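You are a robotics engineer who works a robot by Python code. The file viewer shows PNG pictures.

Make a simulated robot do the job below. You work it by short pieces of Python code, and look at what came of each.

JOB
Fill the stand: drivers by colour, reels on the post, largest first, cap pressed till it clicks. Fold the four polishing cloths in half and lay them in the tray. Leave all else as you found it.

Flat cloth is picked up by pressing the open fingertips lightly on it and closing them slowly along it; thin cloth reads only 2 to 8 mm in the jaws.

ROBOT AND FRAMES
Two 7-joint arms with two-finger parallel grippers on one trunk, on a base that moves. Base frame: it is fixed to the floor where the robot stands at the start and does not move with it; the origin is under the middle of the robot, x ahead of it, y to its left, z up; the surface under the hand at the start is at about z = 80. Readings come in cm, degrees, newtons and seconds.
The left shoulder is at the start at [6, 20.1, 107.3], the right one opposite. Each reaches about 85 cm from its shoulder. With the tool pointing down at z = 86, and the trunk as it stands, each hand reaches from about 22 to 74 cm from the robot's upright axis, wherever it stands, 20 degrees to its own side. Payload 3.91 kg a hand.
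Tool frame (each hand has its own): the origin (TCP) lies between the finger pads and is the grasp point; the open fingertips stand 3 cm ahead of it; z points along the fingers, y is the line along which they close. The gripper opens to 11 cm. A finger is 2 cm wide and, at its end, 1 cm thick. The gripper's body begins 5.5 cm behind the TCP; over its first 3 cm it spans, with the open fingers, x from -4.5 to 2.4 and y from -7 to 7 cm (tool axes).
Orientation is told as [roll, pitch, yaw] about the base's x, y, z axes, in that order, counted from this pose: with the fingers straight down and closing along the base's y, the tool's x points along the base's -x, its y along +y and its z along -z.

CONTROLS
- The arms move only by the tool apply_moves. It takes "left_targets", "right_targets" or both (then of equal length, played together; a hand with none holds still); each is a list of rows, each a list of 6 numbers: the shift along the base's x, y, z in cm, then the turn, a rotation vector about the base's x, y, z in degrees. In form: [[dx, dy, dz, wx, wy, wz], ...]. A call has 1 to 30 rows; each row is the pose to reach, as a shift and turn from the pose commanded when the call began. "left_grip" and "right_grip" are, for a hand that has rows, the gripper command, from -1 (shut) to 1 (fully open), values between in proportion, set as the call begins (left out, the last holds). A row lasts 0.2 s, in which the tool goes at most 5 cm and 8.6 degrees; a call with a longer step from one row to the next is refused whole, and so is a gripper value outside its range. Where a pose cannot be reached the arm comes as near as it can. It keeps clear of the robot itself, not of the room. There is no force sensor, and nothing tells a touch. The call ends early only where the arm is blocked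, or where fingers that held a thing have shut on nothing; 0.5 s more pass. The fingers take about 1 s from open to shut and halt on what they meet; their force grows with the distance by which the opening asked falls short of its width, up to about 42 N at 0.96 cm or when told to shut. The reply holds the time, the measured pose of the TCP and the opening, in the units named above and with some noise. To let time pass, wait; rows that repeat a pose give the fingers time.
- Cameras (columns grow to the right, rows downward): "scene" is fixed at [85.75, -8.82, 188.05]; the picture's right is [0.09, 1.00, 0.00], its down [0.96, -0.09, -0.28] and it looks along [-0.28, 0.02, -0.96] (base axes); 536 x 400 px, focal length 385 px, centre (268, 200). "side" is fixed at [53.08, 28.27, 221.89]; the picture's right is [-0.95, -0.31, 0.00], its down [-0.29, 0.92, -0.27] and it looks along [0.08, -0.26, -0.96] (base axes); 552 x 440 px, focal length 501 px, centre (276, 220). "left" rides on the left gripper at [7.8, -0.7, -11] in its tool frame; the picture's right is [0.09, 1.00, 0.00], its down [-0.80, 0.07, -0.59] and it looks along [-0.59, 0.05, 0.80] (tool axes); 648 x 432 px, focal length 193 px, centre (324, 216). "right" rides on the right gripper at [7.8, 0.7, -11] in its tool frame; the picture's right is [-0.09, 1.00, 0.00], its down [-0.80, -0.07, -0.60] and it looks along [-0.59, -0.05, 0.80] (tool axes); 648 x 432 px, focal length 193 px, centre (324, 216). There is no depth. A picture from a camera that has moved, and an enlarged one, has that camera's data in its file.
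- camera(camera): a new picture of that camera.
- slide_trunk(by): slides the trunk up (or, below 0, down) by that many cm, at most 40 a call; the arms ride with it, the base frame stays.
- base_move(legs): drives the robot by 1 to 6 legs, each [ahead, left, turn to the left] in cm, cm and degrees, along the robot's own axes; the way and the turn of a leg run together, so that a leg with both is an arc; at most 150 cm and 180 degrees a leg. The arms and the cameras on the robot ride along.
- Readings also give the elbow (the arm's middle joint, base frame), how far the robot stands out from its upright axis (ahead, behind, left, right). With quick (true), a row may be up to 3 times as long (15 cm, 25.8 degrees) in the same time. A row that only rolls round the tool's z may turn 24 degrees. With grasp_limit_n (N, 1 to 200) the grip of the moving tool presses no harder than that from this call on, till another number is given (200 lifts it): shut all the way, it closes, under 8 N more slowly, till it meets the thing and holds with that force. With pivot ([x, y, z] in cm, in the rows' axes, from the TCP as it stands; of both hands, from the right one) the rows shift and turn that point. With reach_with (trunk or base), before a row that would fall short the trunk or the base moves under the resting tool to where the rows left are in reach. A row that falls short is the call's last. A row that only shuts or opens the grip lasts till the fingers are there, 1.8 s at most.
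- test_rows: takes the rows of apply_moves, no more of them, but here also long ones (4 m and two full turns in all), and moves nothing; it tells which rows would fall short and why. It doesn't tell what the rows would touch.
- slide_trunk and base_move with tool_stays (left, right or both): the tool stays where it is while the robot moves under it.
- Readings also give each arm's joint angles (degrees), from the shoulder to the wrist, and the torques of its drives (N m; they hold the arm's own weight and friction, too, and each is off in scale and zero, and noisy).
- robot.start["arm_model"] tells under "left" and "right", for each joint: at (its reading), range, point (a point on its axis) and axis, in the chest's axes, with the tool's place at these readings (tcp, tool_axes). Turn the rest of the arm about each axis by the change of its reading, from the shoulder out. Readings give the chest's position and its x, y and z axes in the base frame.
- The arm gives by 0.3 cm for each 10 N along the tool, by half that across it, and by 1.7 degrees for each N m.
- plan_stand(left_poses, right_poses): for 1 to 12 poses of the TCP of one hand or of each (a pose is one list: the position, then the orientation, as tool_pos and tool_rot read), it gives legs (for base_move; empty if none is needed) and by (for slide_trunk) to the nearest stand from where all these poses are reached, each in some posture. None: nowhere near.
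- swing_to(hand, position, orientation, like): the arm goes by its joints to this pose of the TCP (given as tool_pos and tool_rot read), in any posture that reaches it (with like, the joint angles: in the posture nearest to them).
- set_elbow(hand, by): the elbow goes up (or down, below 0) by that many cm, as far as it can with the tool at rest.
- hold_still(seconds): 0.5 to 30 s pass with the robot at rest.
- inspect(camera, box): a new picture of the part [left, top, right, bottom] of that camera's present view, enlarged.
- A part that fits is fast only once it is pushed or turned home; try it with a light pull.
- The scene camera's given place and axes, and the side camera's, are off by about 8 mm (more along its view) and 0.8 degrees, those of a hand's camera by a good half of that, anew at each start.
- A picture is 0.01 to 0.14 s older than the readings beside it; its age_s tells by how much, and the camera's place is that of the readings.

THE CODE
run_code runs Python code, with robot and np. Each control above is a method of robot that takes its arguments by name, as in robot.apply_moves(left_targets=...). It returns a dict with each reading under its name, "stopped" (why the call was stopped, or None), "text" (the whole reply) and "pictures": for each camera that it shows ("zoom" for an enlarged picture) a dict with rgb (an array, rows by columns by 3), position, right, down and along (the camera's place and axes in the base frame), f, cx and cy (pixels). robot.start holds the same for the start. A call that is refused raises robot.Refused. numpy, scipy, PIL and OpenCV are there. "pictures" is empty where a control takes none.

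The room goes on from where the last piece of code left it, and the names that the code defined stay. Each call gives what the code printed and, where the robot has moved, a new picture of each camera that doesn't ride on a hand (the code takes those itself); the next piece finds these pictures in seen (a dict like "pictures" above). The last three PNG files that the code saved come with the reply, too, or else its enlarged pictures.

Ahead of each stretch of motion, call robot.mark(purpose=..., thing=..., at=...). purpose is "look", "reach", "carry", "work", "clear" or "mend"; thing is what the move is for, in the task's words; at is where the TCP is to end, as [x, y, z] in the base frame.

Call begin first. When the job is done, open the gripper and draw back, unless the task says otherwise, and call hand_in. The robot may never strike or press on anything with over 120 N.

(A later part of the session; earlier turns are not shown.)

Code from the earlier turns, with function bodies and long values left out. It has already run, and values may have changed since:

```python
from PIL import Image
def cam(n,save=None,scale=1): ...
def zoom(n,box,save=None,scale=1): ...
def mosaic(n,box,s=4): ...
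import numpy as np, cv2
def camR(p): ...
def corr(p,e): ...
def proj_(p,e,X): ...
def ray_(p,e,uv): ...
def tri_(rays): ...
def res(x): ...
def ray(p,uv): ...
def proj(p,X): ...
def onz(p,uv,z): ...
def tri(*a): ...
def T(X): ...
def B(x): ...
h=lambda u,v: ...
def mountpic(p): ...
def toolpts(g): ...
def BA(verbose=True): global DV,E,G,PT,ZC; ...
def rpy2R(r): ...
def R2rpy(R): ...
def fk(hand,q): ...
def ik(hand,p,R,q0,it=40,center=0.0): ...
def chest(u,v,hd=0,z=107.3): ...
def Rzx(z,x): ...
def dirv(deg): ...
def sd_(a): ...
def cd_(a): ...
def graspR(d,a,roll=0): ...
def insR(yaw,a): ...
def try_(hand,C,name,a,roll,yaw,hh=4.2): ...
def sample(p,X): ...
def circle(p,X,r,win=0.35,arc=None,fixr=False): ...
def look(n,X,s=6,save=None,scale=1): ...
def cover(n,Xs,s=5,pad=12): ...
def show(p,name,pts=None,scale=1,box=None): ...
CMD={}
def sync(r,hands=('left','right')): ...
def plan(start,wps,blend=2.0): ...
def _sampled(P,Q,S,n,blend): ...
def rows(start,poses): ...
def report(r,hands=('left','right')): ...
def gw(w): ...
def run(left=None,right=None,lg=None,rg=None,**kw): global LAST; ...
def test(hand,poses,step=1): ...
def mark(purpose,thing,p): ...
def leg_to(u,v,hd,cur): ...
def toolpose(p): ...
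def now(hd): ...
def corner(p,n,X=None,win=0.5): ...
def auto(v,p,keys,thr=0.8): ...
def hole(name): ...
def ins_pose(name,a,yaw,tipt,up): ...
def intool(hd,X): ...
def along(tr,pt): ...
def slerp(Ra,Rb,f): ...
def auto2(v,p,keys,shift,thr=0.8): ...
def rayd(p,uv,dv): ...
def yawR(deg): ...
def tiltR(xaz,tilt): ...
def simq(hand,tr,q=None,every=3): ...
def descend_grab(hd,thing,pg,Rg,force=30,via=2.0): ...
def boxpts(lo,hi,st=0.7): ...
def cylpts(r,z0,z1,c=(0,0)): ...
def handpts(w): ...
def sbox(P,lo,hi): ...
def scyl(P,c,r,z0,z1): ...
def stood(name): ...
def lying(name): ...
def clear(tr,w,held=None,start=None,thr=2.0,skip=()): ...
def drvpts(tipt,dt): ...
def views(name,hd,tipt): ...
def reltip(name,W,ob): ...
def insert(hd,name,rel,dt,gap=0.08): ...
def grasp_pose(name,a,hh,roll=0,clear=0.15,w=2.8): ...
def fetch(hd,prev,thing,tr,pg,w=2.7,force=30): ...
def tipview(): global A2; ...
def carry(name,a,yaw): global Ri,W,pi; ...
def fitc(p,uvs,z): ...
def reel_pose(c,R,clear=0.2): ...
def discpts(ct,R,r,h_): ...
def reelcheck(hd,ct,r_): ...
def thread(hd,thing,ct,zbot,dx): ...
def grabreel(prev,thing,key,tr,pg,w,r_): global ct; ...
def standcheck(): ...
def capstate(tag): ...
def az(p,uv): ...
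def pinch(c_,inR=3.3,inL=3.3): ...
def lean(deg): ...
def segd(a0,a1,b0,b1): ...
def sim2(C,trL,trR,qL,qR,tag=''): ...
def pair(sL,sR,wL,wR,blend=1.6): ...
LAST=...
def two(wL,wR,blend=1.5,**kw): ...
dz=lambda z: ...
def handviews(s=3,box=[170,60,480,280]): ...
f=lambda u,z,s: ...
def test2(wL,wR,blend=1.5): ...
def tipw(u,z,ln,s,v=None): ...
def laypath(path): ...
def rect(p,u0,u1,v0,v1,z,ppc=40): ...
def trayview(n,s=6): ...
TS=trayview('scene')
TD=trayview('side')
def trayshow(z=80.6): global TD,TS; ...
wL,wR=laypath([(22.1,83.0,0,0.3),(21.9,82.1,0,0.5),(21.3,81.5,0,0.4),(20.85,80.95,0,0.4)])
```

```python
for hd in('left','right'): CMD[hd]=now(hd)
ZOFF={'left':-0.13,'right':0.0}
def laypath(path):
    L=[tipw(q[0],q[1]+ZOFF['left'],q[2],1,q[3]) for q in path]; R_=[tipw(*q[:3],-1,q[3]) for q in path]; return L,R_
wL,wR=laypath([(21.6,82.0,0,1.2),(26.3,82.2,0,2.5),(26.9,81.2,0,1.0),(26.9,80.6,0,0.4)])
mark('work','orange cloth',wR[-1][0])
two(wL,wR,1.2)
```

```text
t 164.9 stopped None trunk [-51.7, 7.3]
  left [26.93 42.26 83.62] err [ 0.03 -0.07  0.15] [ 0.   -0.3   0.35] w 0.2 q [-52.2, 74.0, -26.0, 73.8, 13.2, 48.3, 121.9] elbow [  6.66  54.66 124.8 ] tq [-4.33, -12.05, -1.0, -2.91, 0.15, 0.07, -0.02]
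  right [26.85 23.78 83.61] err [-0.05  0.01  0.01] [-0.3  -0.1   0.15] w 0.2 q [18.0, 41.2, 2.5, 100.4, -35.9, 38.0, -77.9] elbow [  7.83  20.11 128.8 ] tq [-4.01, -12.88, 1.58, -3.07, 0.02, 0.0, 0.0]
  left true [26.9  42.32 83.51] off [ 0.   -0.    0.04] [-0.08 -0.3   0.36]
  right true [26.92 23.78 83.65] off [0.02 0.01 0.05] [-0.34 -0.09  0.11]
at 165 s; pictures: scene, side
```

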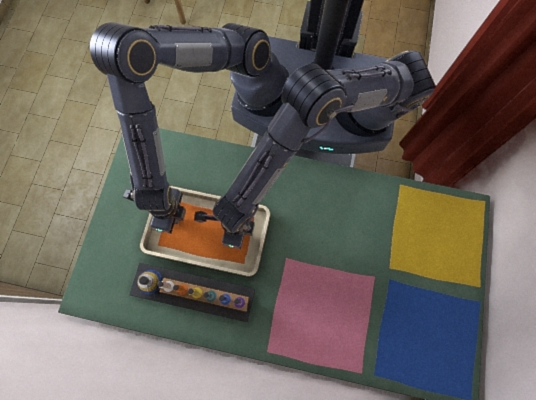

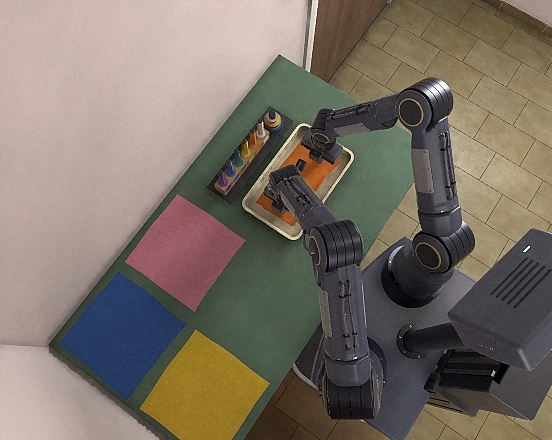

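```python
wL,wR=laypath([(26.85,80.55,0,0.1),(25.9,80.55,0,0.3)])
mark('work','orange cloth',wR[-1][0])
two(wL,wR,1.0)
trayshow(); a_,b_=handviews(3,[170,90,480,250])
```

```text
t 166.2 stopped None trunk [-51.7, 7.3]
  left [25.98 42.3  83.62] err [ 0.08 -0.03  0.2 ] [ 0.   -0.3   0.35] w 0.2 q [-53.2, 73.3, -25.9, 76.0, 13.4, 47.1, 122.3] elbow [  6.16  54.61 125.3 ] tq [-4.41, -10.82, -1.0, -2.85, 0.25, 0.13, -0.03]
  right [25.91 23.78 83.6 ] err [0.01 0.01 0.05] [-0.3  -0.1   0.05] w 0.2 q [18.1, 40.3, 2.0, 102.4, -36.4, 36.7, -77.5] elbow [  7.41  20.09 129.2 ] tq [-3.38, -13.27, 1.25, -2.25, 0.0, 0.05, -0.02]
  left true [25.96 42.35 83.5 ] off [0.06 0.02 0.08] [-0.08 -0.33  0.38]
  right true [25.98 23.78 83.64] off [0.08 0.   0.09] [-0.34 -0.14  0.07]
at 166 s; pictures: scene, side, b.png, a.png
```

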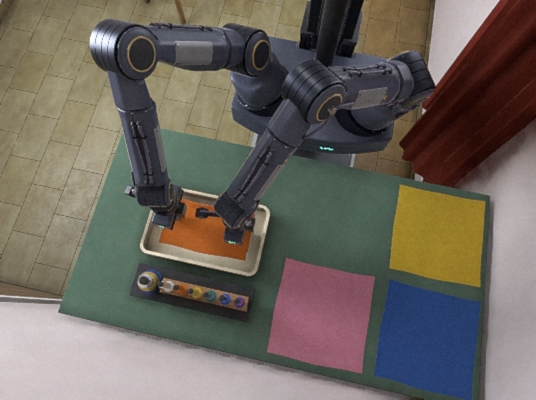

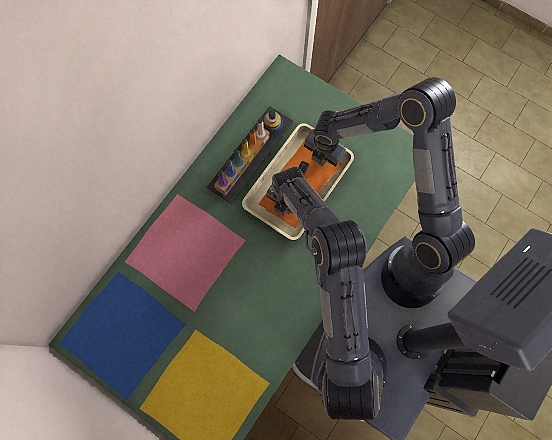

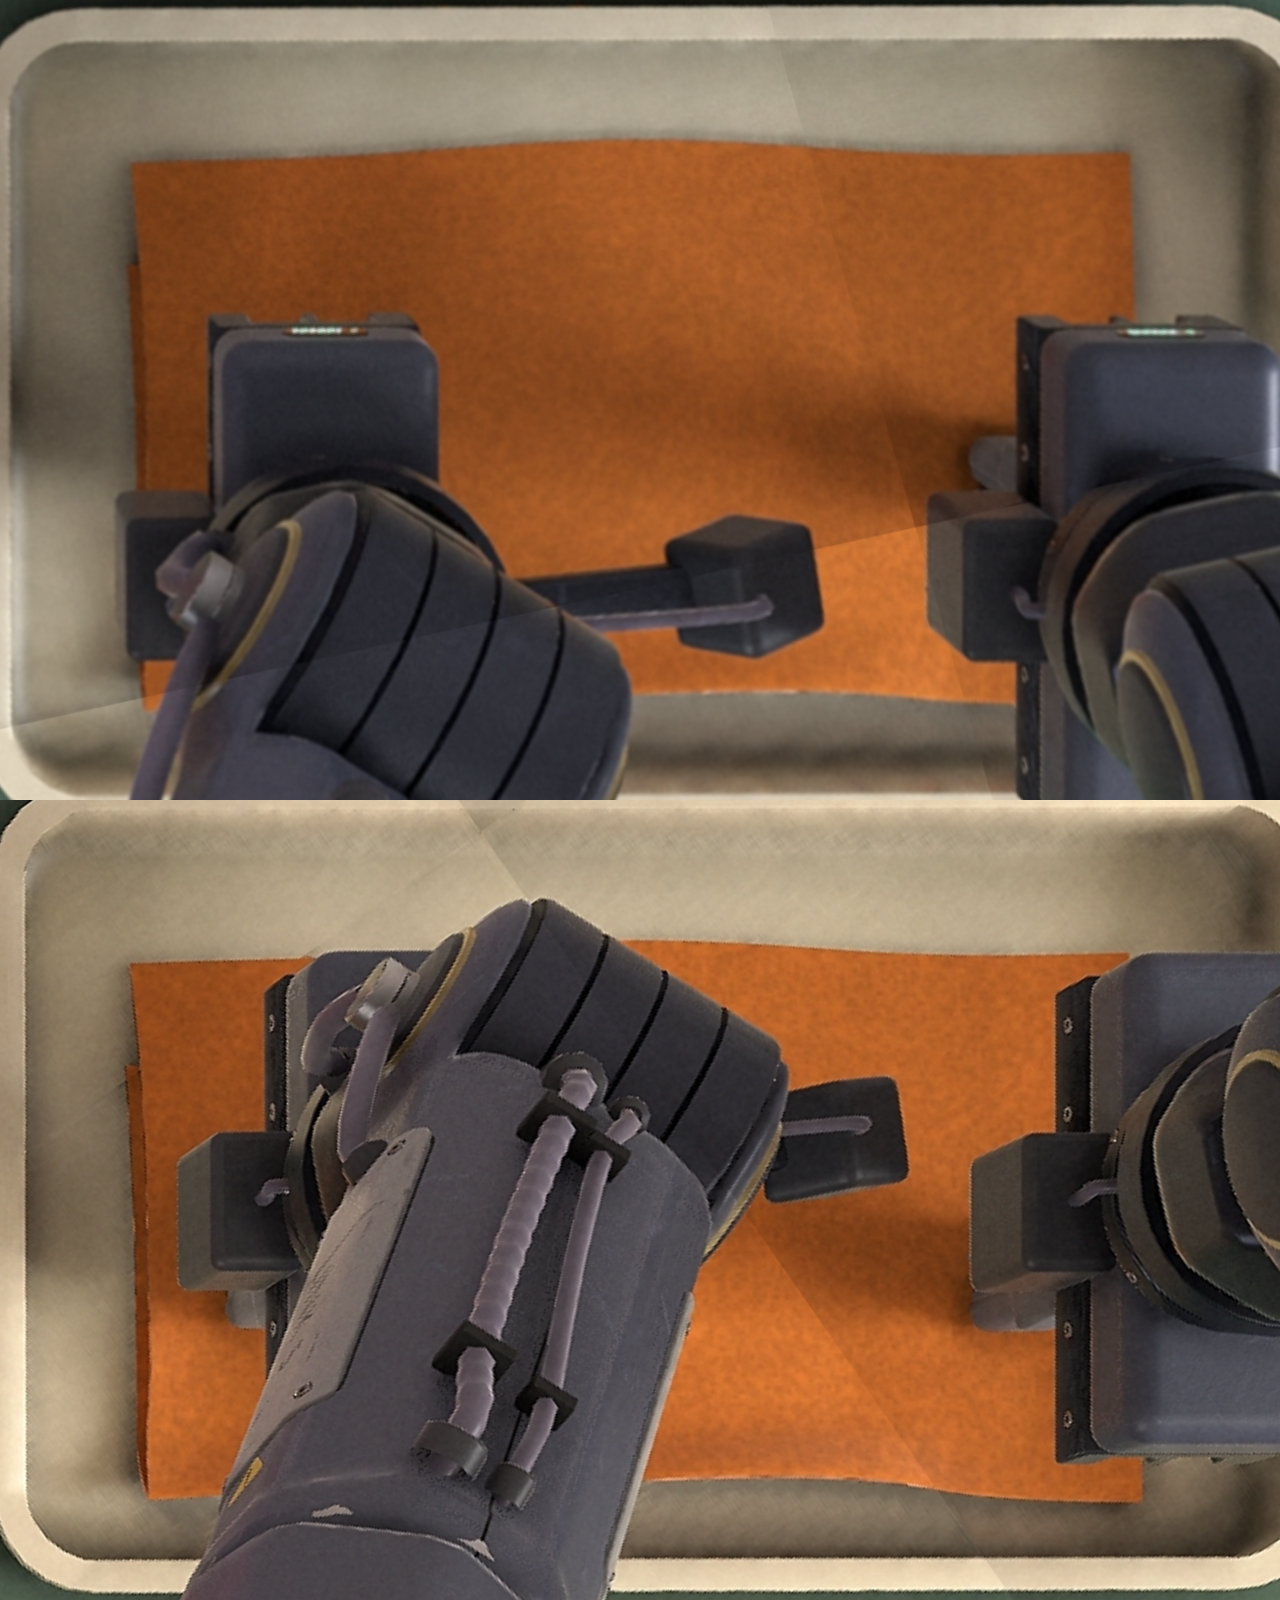

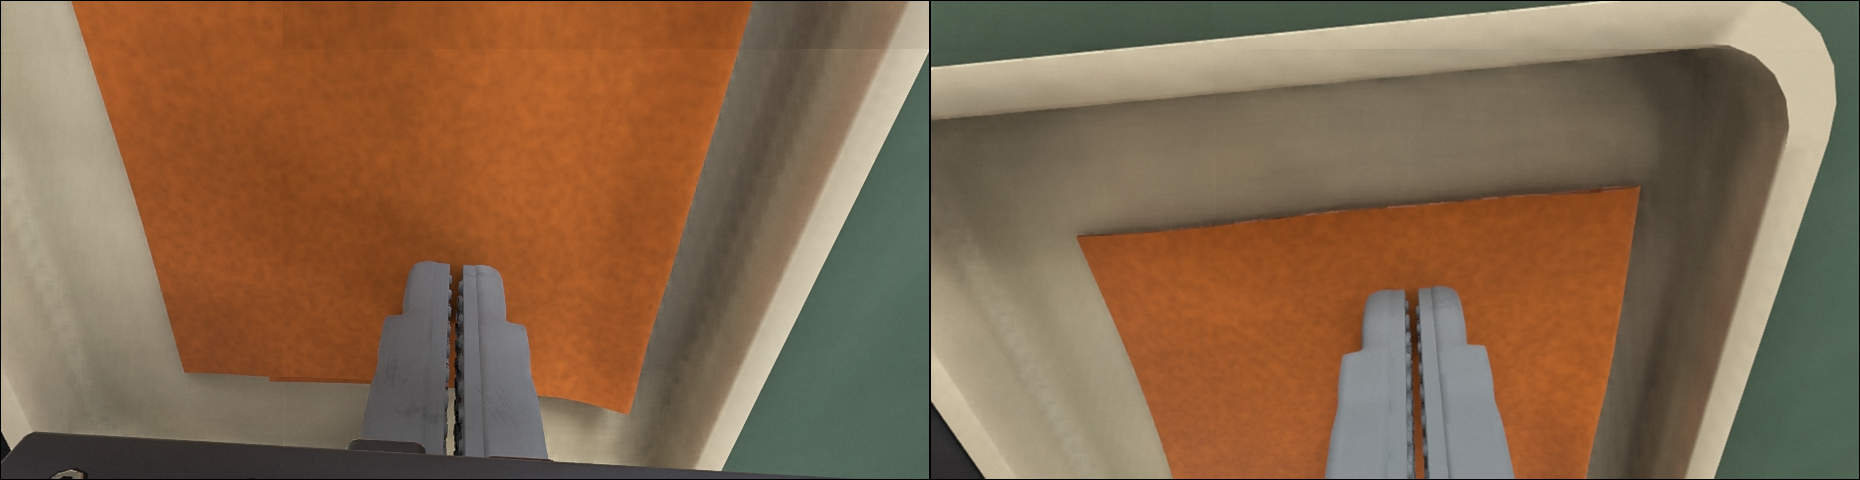

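```python
for hd in('left','right'): CMD[hd]=now(hd)
def pinch2(c_,inR,inL,bias=1.1):
    pl,pr,Rp=pinch(c_,inR,inL); n=-Rp[:,1]; assert n[0]>0.9
    return pl+bias*n,pr+bias*n,Rp
def topinch(pl,pr,Rp,first):
    wL=[w[0] for w in first]+[(pl+[0,-5,5.5],Rp,4.5),(pl+dz(2.5),Rp,3),(pl+dz(0.5),Rp,1.5),(pl+dz(-0.09),Rp,0.4)]
    wR=[w[1] for w in first]+[(pr+[0,-5,5.5],Rp),(pr+dz(2.5),Rp),(pr+dz(0.5),Rp),(pr+dz(0.04),Rp)]
    return wL,wR
pl,pr,Rp=pinch2('Y',3.0,4.2); print(pl,pr)
pL,RL=CMD['left']; pR,RR=CMD['right']
wL,wR=topinch(pl,pr,Rp,[((pL+dz(2.5),RL,1.8),(pR+dz(2.5),RR)),((pL+[-1,3,5.5],RL,3.5),(pR+[-1,3,5.5],RR))])
C1_=np.array([-19.5,55.65,107.3])
tL,tR=pair(CMD['left'],CMD['right'],wL,wR,1.5); sim2(C1_,tL,tR,np.array(LAST['left_joint angles']),np.array(LAST['right_joint angles']))
if test2(wL,wR,1.5):
    mark('reach','yellow cloth',pr)
    two(wL,wR,1.5,lg=4.3,rg=4.3)
    a_,b_=handviews()
```

```text
[ 15.69 106.03  83.  ] [15.82 88.18 83.  ]
 L [ 25.  37. -28.  99.   5.  33.  41.] [  5.  93. 130.] R [-54.  91.  13.  43. -27.  66. -20.] [  6.  61. 116.] max Lelbow v 93 gap 16.2 err 0.00
22 every row is in reach
rows 22 clear: {('fingers', 'table'): (-0.05, 22), ('fingers', 'tray'): (0.29, 0.3)}
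rows 22 clear: {('fingers', 'table'): (0.08, 22), ('fingers', 'tray'): (0.42, 0.3)}
t 170.8 stopped None trunk [-51.7, 7.3]
  left [ 15.67 106.11  83.12] err [-0.03  0.08  0.21] [-0.1  -0.   -0.15] w 4.32 q [25.3, 36.2, -28.5, 99.7, 5.3, 32.7, 39.4] elbow [  4.87  92.98 130.  ] tq [-1.77, -8.14, -0.77, -2.09, -0.02, -0.33, -0.06]
  right [15.68 88.39 83.09] err [-0.14  0.21  0.05] [-0.    0.2   0.05] w 4.32 q [-54.4, 90.7, 12.8, 43.5, -26.1, 65.9, -19.4] elbow [  6.43  61.28 116.4 ] tq [-3.25, -18.28, 0.94, -4.42, -0.08, -0.11, 0.08]
  left true [ 15.65 106.16  82.99] off [-0.05  0.13  0.08] [-0.19 -0.   -0.16]
  right true [15.76 88.39 83.13] off [-0.06  0.21  0.09] [-0.05  0.17  0.07]
at 171 s; pictures: scene, side, a.png
```

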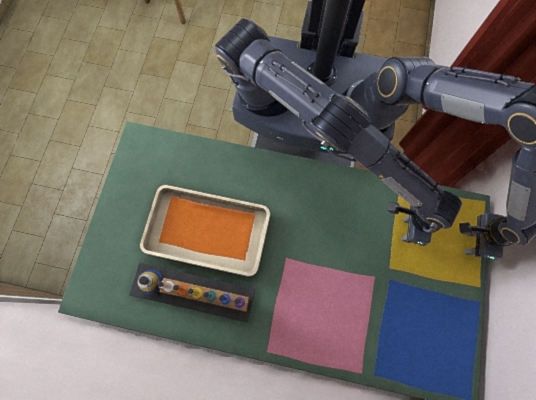

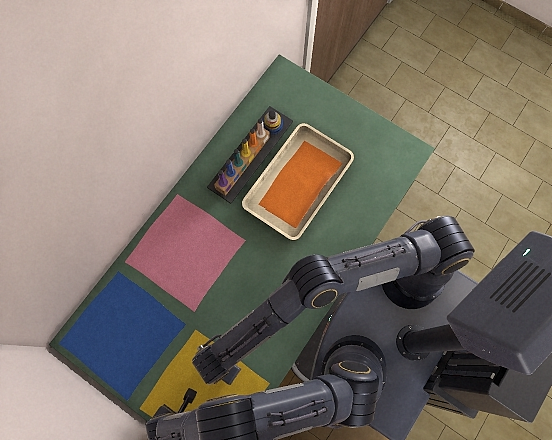

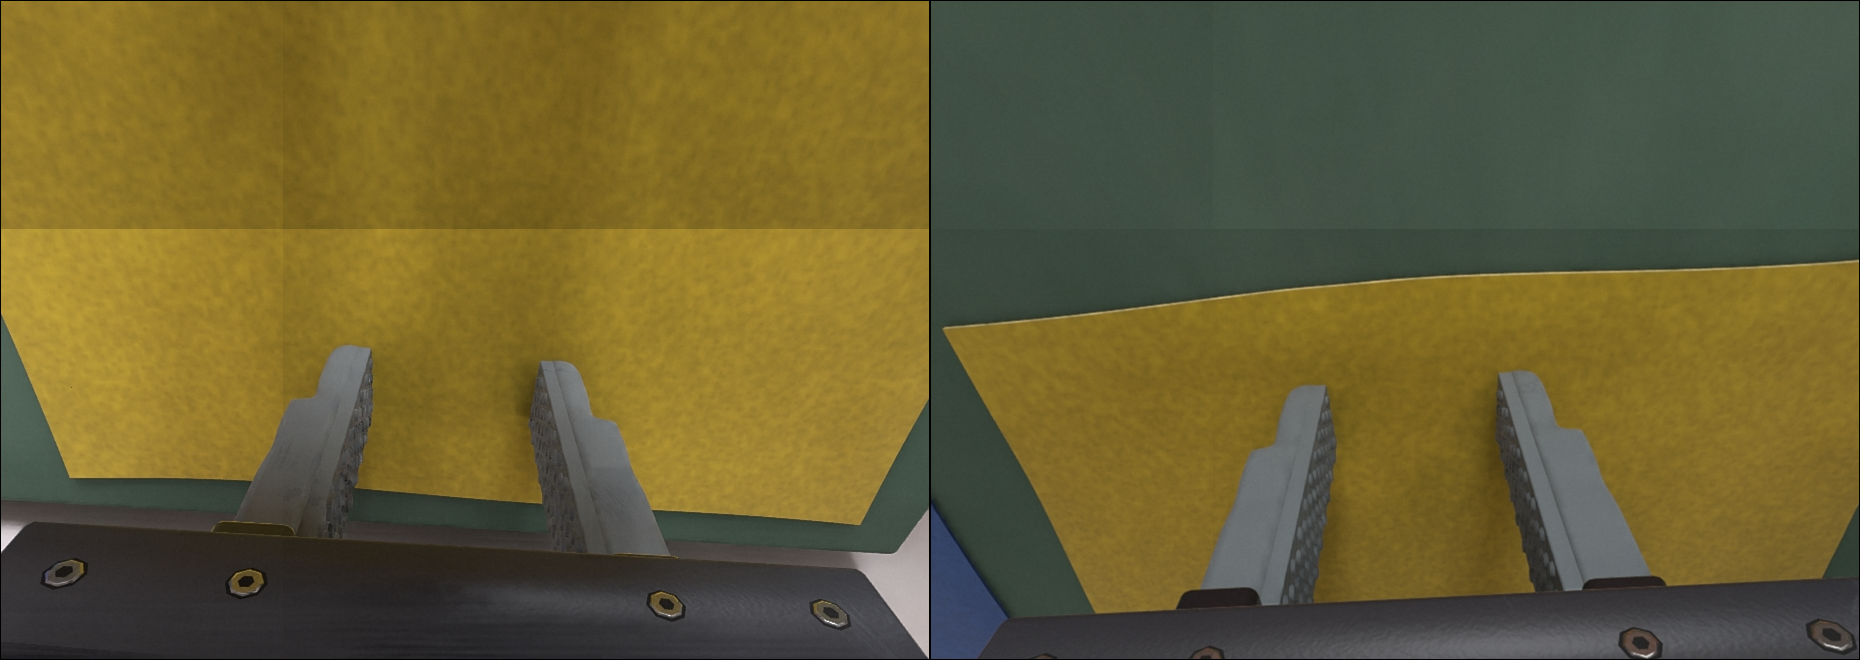

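```python
mark('work','yellow polishing cloth',CMD['right'][0])
r=run(left=[CMD['left']]*12,right=[CMD['right']]*12,lg=0,rg=0,grasp_limit_n=16)
for hd in('left','right'):
    p,R=now(hd); print(hd,p,p-CMD[hd][0])
_=handviews()
```

```text
t 176.0 stopped None trunk [-51.7, 7.3]
  left [ 15.86 106.16  83.12] err [0.16 0.13 0.21] [ 0.1  -0.3  -0.45] w 0.23 q [25.3, 36.2, -28.4, 99.7, 5.3, 32.3, 39.2] elbow [  4.88  92.99 130.1 ] tq [-1.66, -7.41, -1.64, -0.44, -0.31, 0.43, -0.06]
  right [15.81 88.42 83.08] err [-0.01  0.24  0.04] [ 0.2  -0.1  -0.15] w 0.23 q [-54.4, 90.5, 12.7, 43.8, -26.2, 65.4, -19.1] elbow [  6.34  61.25 116.5 ] tq [-3.51, -17.43, 1.4, -3.85, 0.31, 0.13, 0.0]
left [ 15.83 106.23  82.99] [0.13 0.2  0.08]
right [15.89 88.41 83.13] [0.07 0.23 0.09]
at 176 s; pictures: scene, side, a.png
```

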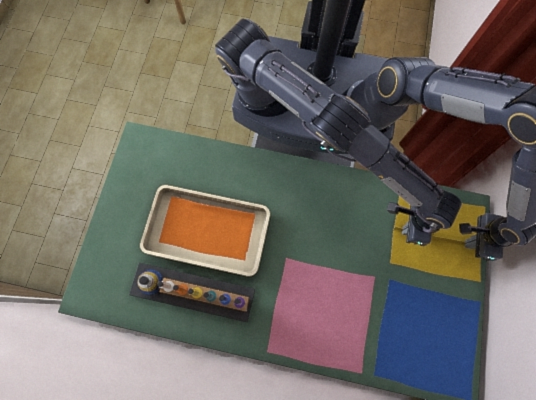

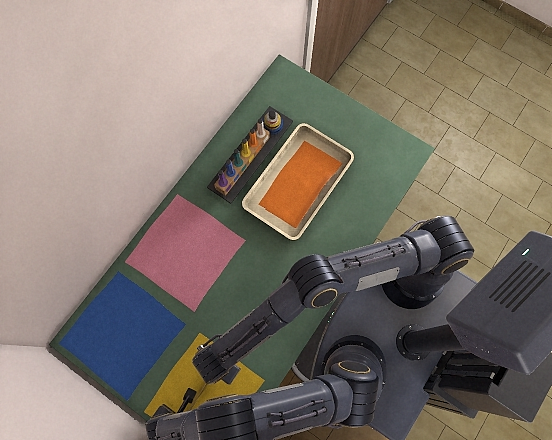

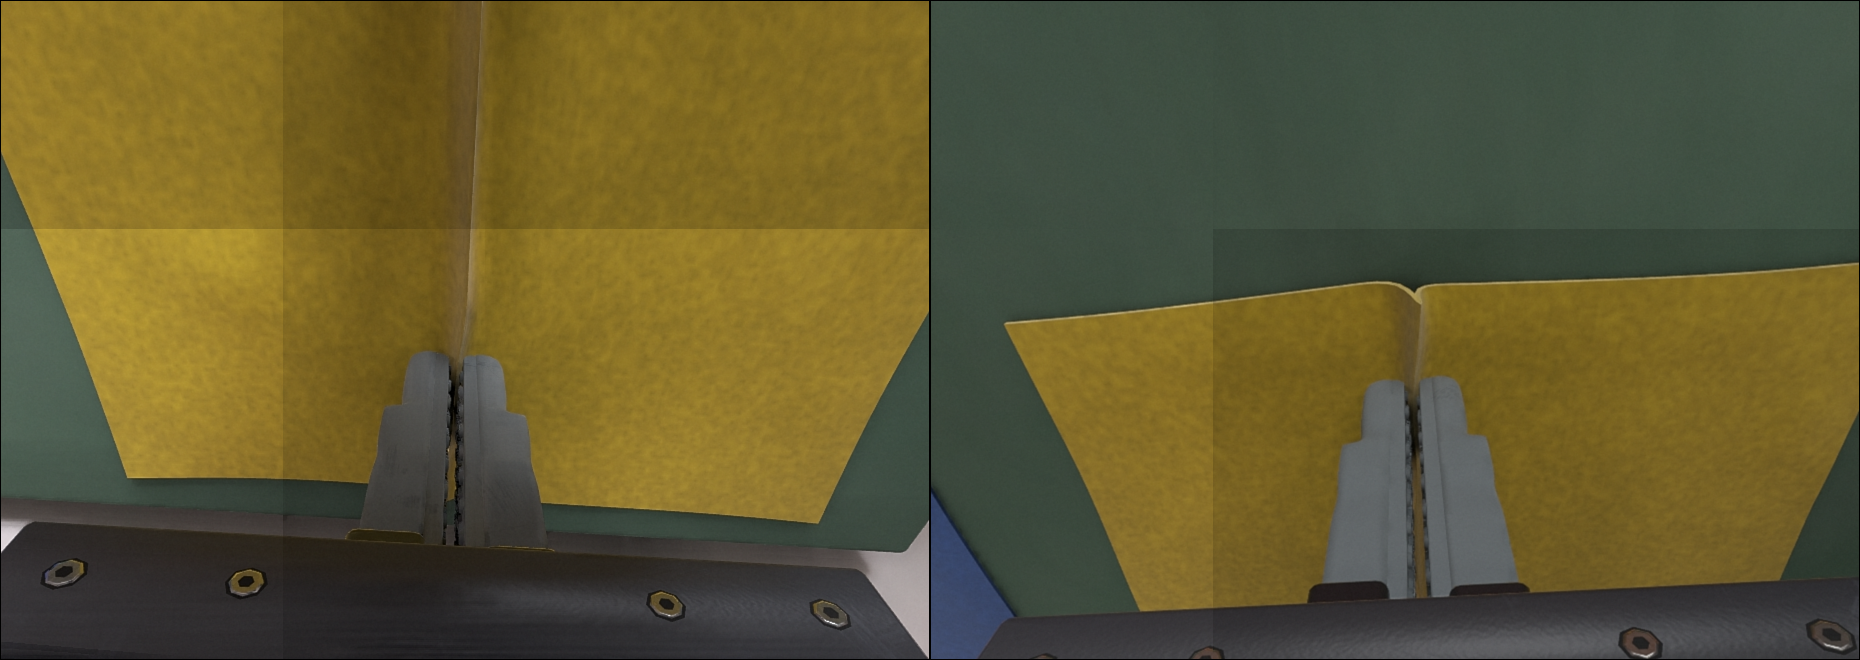

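```python
for hd in('left','right'):
    p,R=now(hd); CMD[hd]=(p-dz(0.08),CMD[hd][1])
pl,RL=CMD['left']; pr,RR=CMD['right']
sep=np.linalg.norm((pl-pr)[:2]); print(sep, pl,pr)
VC0=33.05; VC=VC0-0.6
midp=(pl+pr)/2
def hw(m,R=None,v=4.5):
    R=lean(0) if R is None else R
    return (np.array(m)+[0,sep/2,-0.13],R,v),(np.array(m)+[0,-sep/2,0],R,v)
ws=[((pl+dz(2),RL,1.2),(pr+dz(2),RR,1.2)),((pl+dz(11),RL,2.5),(pr+dz(11),RR,2.5)),hw([17.5,midp[1]-6,99.3],v=3.5),hw([33,VC+12,99.6],v=4.5),hw([35.3,VC,99.4],v=3)]
wL=[w[0] for w in ws]; wR=[w[1] for w in ws]
print(test2(wL,wR,2.2))
```

```text
17.812836593734115 [ 15.83 106.23  82.91] [15.89 88.41 83.05]
25 every row is in reach
rows 25 clear: {('fingers', 'table'): (0.05, 0.3)}
rows 25 clear: {('fingers', 'table'): (0.19, 0.3)}
True
at 176 s; pictures: scene, side
```

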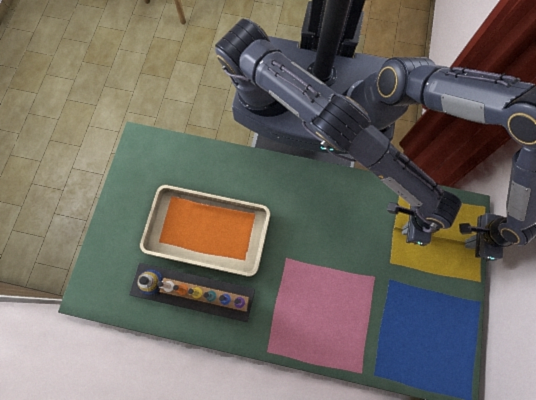

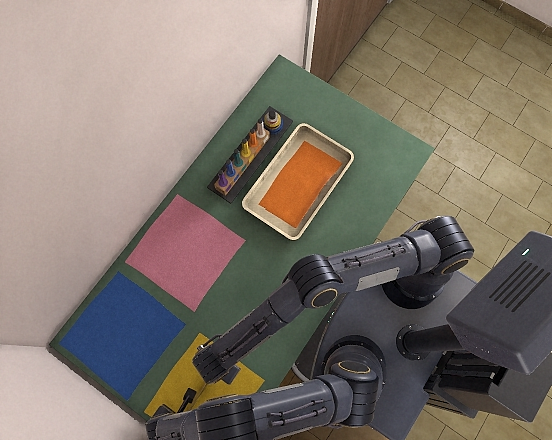

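```python
mark('carry','yellow polishing cloth',wR[-1][0])
r=two(wL,wR,2.2)
aL,aR=handviews(2,[120,20,520,330])
_=look('scene',B([35,33,88]),3,'b.png',1)
```

```text
t 181.5 stopped None trunk [-51.7, 7.3]
  left [35.14 41.07 99.29] err [-0.16 -0.29  0.02] [ 0.1   0.1  -0.45] w 0.23 q [-42.7, 70.1, -15.9, 42.8, -1.3, 79.7, 125.7] elbow [ 10.08  59.25 125.5 ] tq [-4.63, -13.41, -0.13, -4.7, -0.18, 0.11, -0.03]
  right [35.07 23.3  99.28] err [-0.23 -0.25 -0.12] [ 0.1   0.1  -0.15] w 0.23 q [13.0, 35.9, 8.1, 76.1, -26.6, 68.2, -86.6] elbow [  5.88  21.72 131.5 ] tq [-4.63, -15.69, 1.76, -5.41, -0.36, -0.04, 0.07]
  left true [35.12 41.06 99.16] off [-0.18 -0.29 -0.11] [ 0.04  0.08 -0.37]
  right true [35.15 23.28 99.32] off [-0.15 -0.27 -0.08] [-0.01  0.06 -0.11]
at 182 s; pictures: scene, side, a.png, b.png
```

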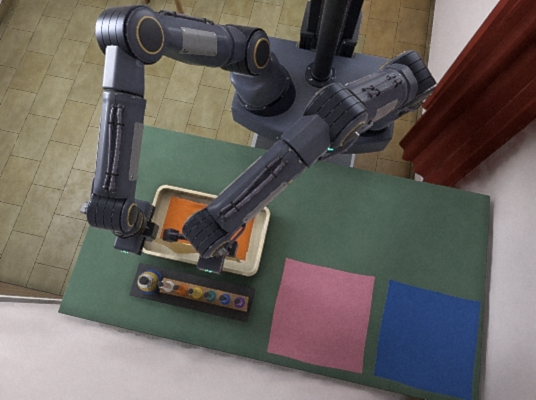

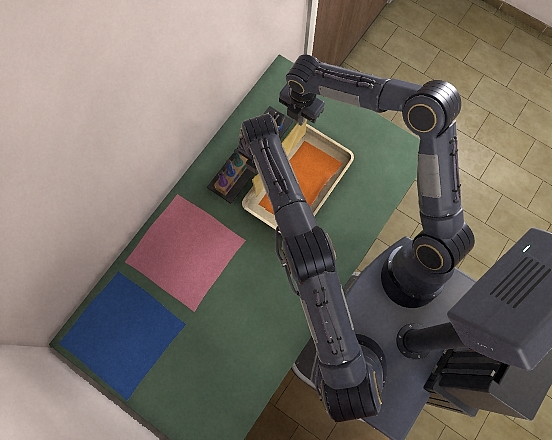

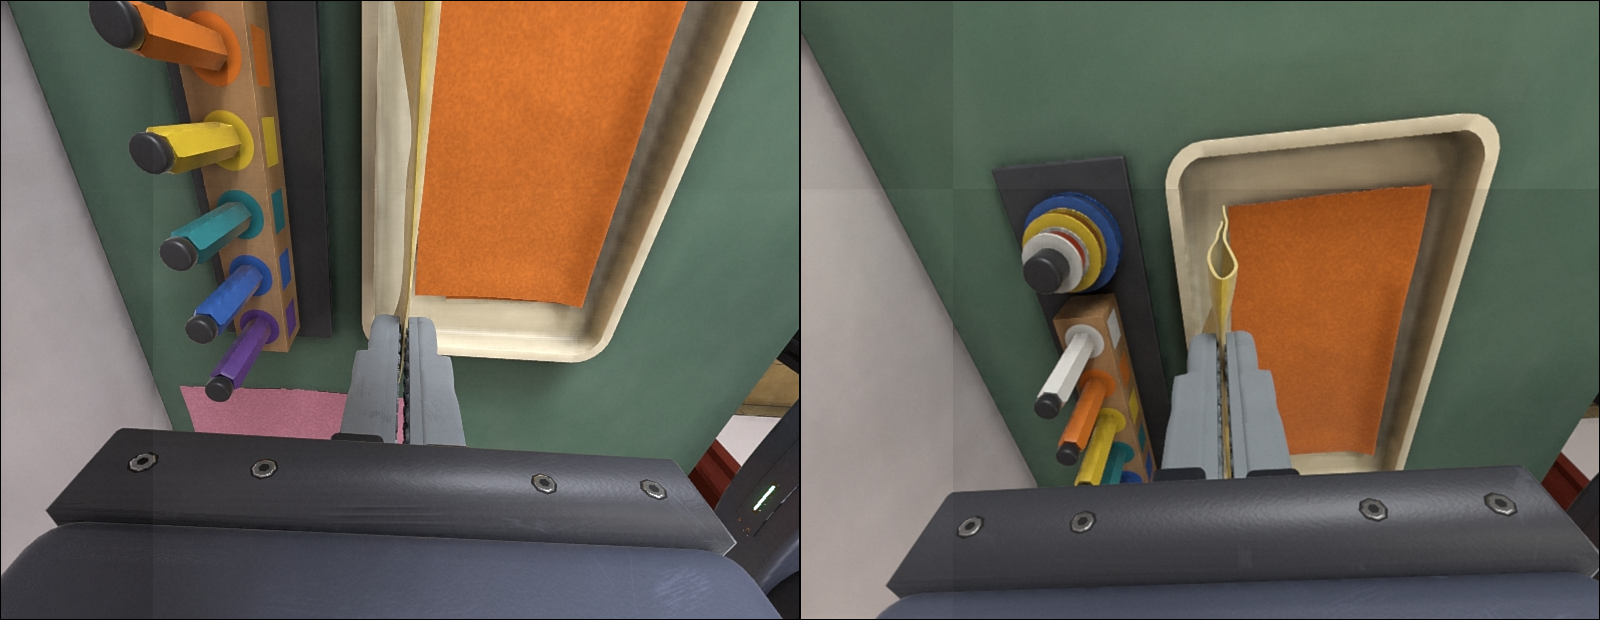

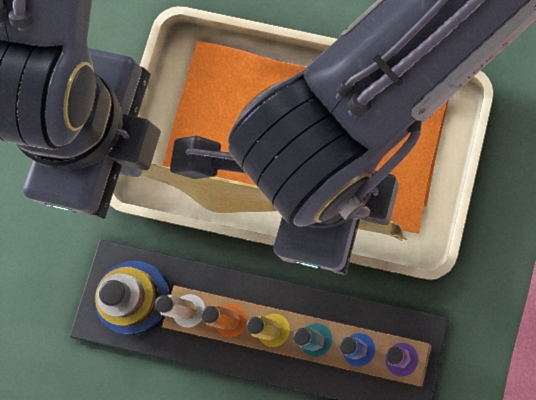

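```python
q1=zoom('right',[290,100,398,172],'a.png',2); q1['name']='right'
q2=look('scene',B([35,44,88]),6,'b.png',2)
q3=look('side',B([35,44,88]),6,'c.png',2)
print(q1['rgb'].shape,q2['rgb'].shape,q3['rgb'].shape)
```

```text
(432, 648, 3) (400, 536, 3) (440, 552, 3)
at 182 s; pictures: a.png, b.png, c.png
```

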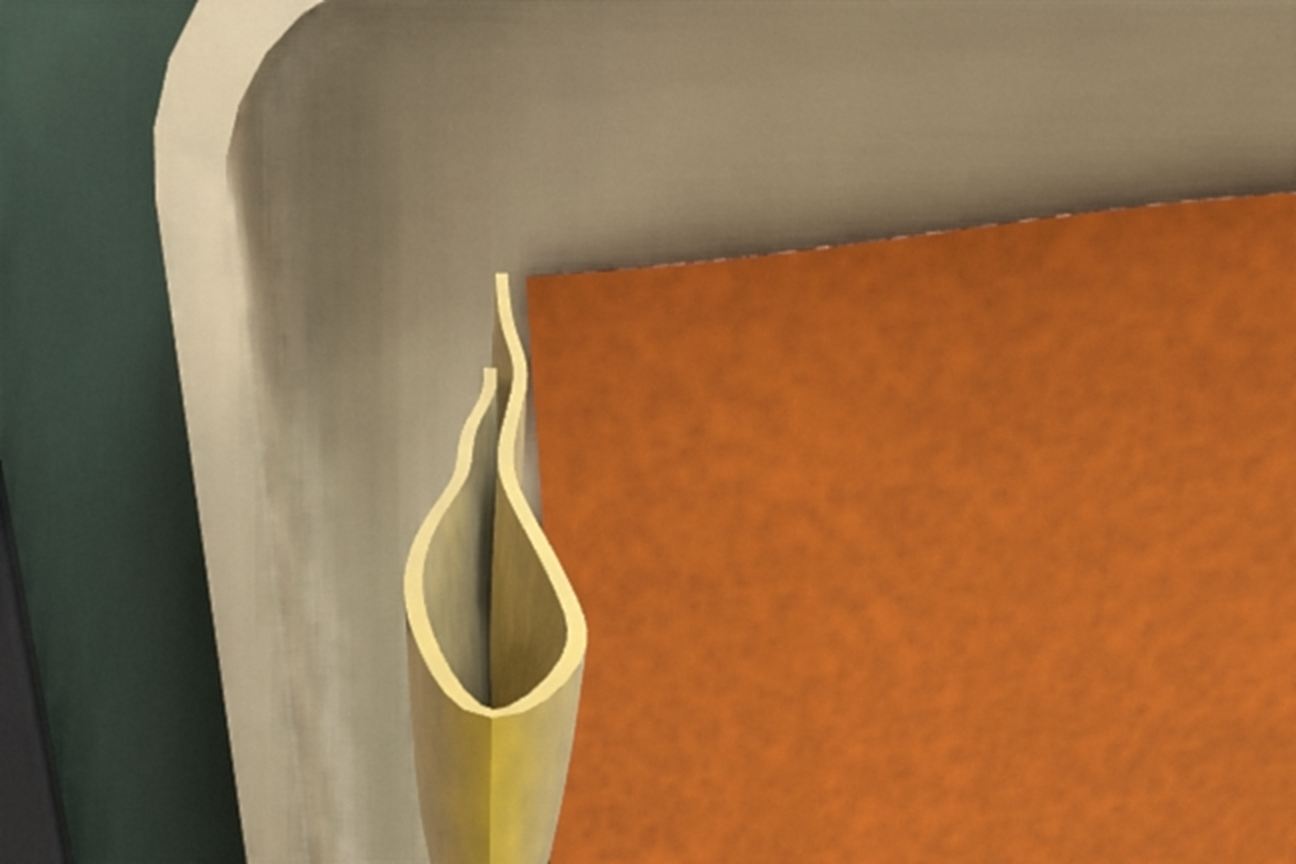

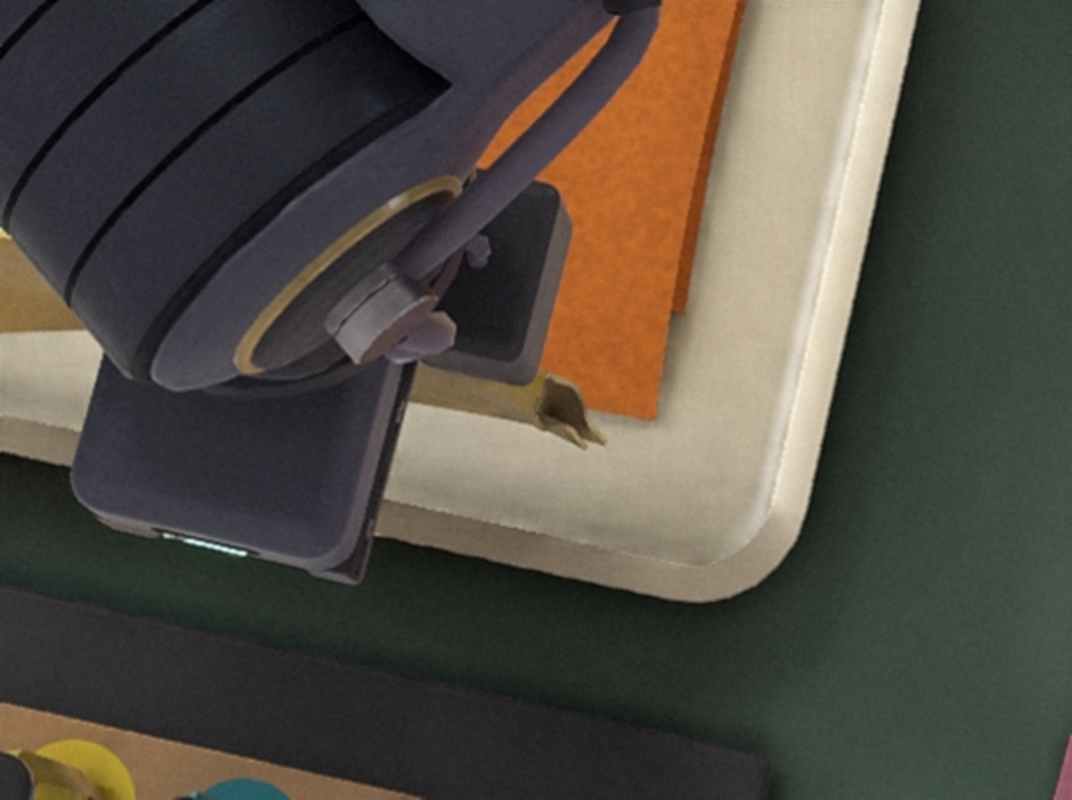

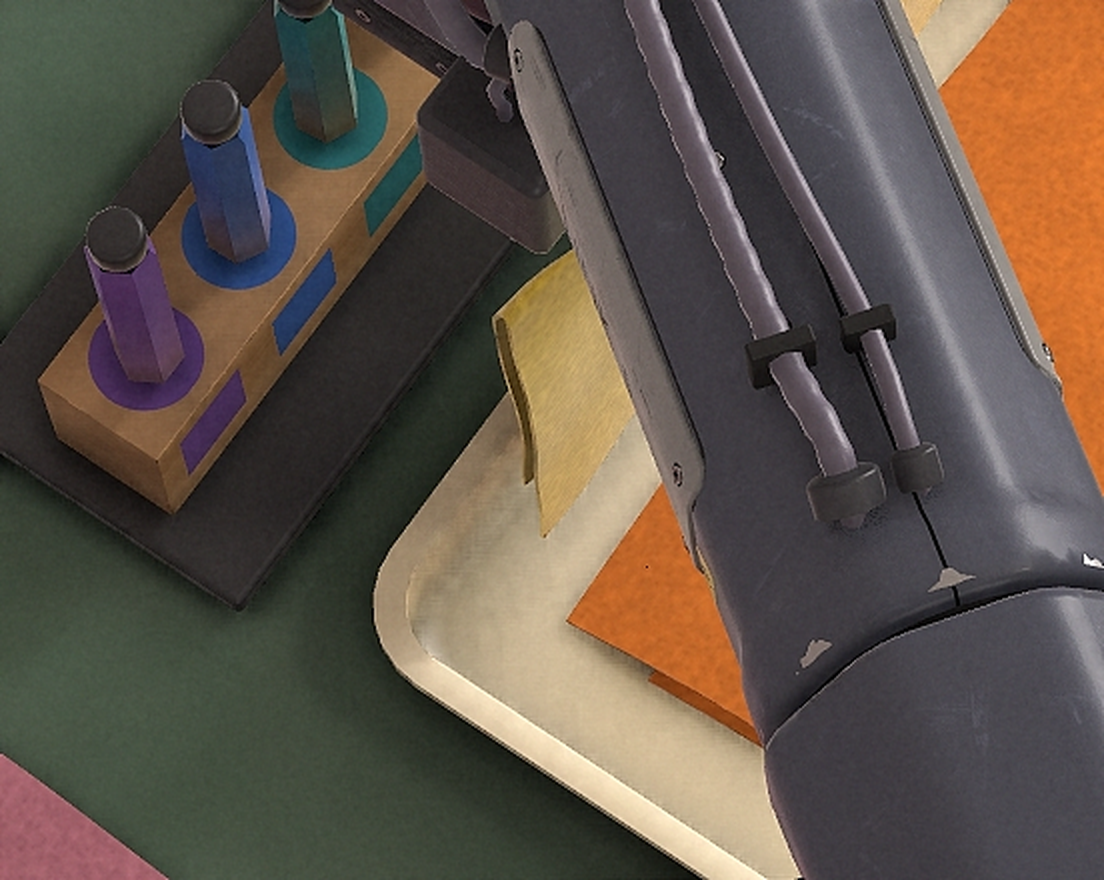

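```python
for a,b in [((604,443),(544,537)),((586,447),(527,484)),((545,378),(495,318))]:
    X=tri((q2,np.array(a)/2),(q3,np.array(b)/2))
    print(X if not isinstance(X,tuple) else X, T(X[0] if isinstance(X,tuple) else X))
for z in (83,84,85,86,87,88):
    print(z,T(onz(q1,np.array((502,275))/2,z)),T(onz(q1,np.array((490,370))/2,z)))
print(T(onz(q1,np.array((528,278))/2,80.7)))
```

```text
[ 72.01 -14.17  83.42] [34.99 44.99 83.42]
[ 72.42 -14.41  86.29] [35.46 44.87 86.29]
[ 72.58 -14.36  97.7 ] [35.59 44.97 97.7 ]
83 [34.59 20.21 83.  ] [34.77 21.14 83.  ]
84 [34.6  20.03 84.  ] [34.78 20.93 84.  ]
85 [34.61 19.84 85.  ] [34.79 20.71 85.  ]
86 [34.62 19.66 86.  ] [34.79 20.49 86.  ]
87 [34.64 19.48 87.  ] [34.8  20.27 87.  ]
88 [34.65 19.29 88.  ] [34.8  20.05 88.  ]
[34.26 20.69 80.7 ]
at 182 s; pictures: none, as the robot has not moved
```

```python
VC=VC0+0.05
path=[(35.7,94.2,0,2.5),(35.5,93.1,0,1.2),(33.1,91.3,2,1.6),(29.8,88.4,8,1.8),(26.4,85.1,16,1.8),(23.5,82.0,25,1.5)]
wL,wR=laypath(path)
if test2(wL,wR,1.5):
    mark('carry','yellow polishing cloth',wR[-1][0])
    r=two(wL,wR,1.5)
    aL,aR=handviews(2,[120,20,520,330]); trayshow()
```

```text
14 every row is in reach
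rows 14 clear: {('fingers', 'tray'): (0.62, 14), ('fingers', 'table'): (1.06, 14)}
rows 14 clear: {('fingers', 'tray'): (0.75, 14), ('fingers', 'table'): (1.19, 14)}
t 185.1 stopped None trunk [-51.7, 7.3]
  left [22.13 41.72 84.64] err [-0.11 -0.28  0.05] [ 0.3   0.3  -0.45] w 0.23 q [-72.1, 71.1, -31.3, 96.7, -5.8, 19.2, 150.7] elbow [ -3.44  50.76 128.  ] tq [-2.12, -10.91, -3.15, -2.37, -0.12, -0.05, -0.14]
  right [22.06 23.98 84.62] err [-0.18 -0.21 -0.1 ] [0.1  0.   0.15] w 0.23 q [-3.3, 35.5, -32.5, 126.8, -46.3, -13.1, -65.8] elbow [  6.18  26.93 133.6 ] tq [-3.15, -9.98, -0.47, -2.23, 0.2, -0.42, -0.03]
  left true [22.1  41.79 84.51] off [-0.13 -0.22 -0.08] [ 0.27  0.3  -0.36]
  right true [22.11 23.99 84.67] off [-0.12 -0.21 -0.05] [ 0.11 -0.05  0.16]
at 185 s; pictures: scene, side, a.png, b.png
```

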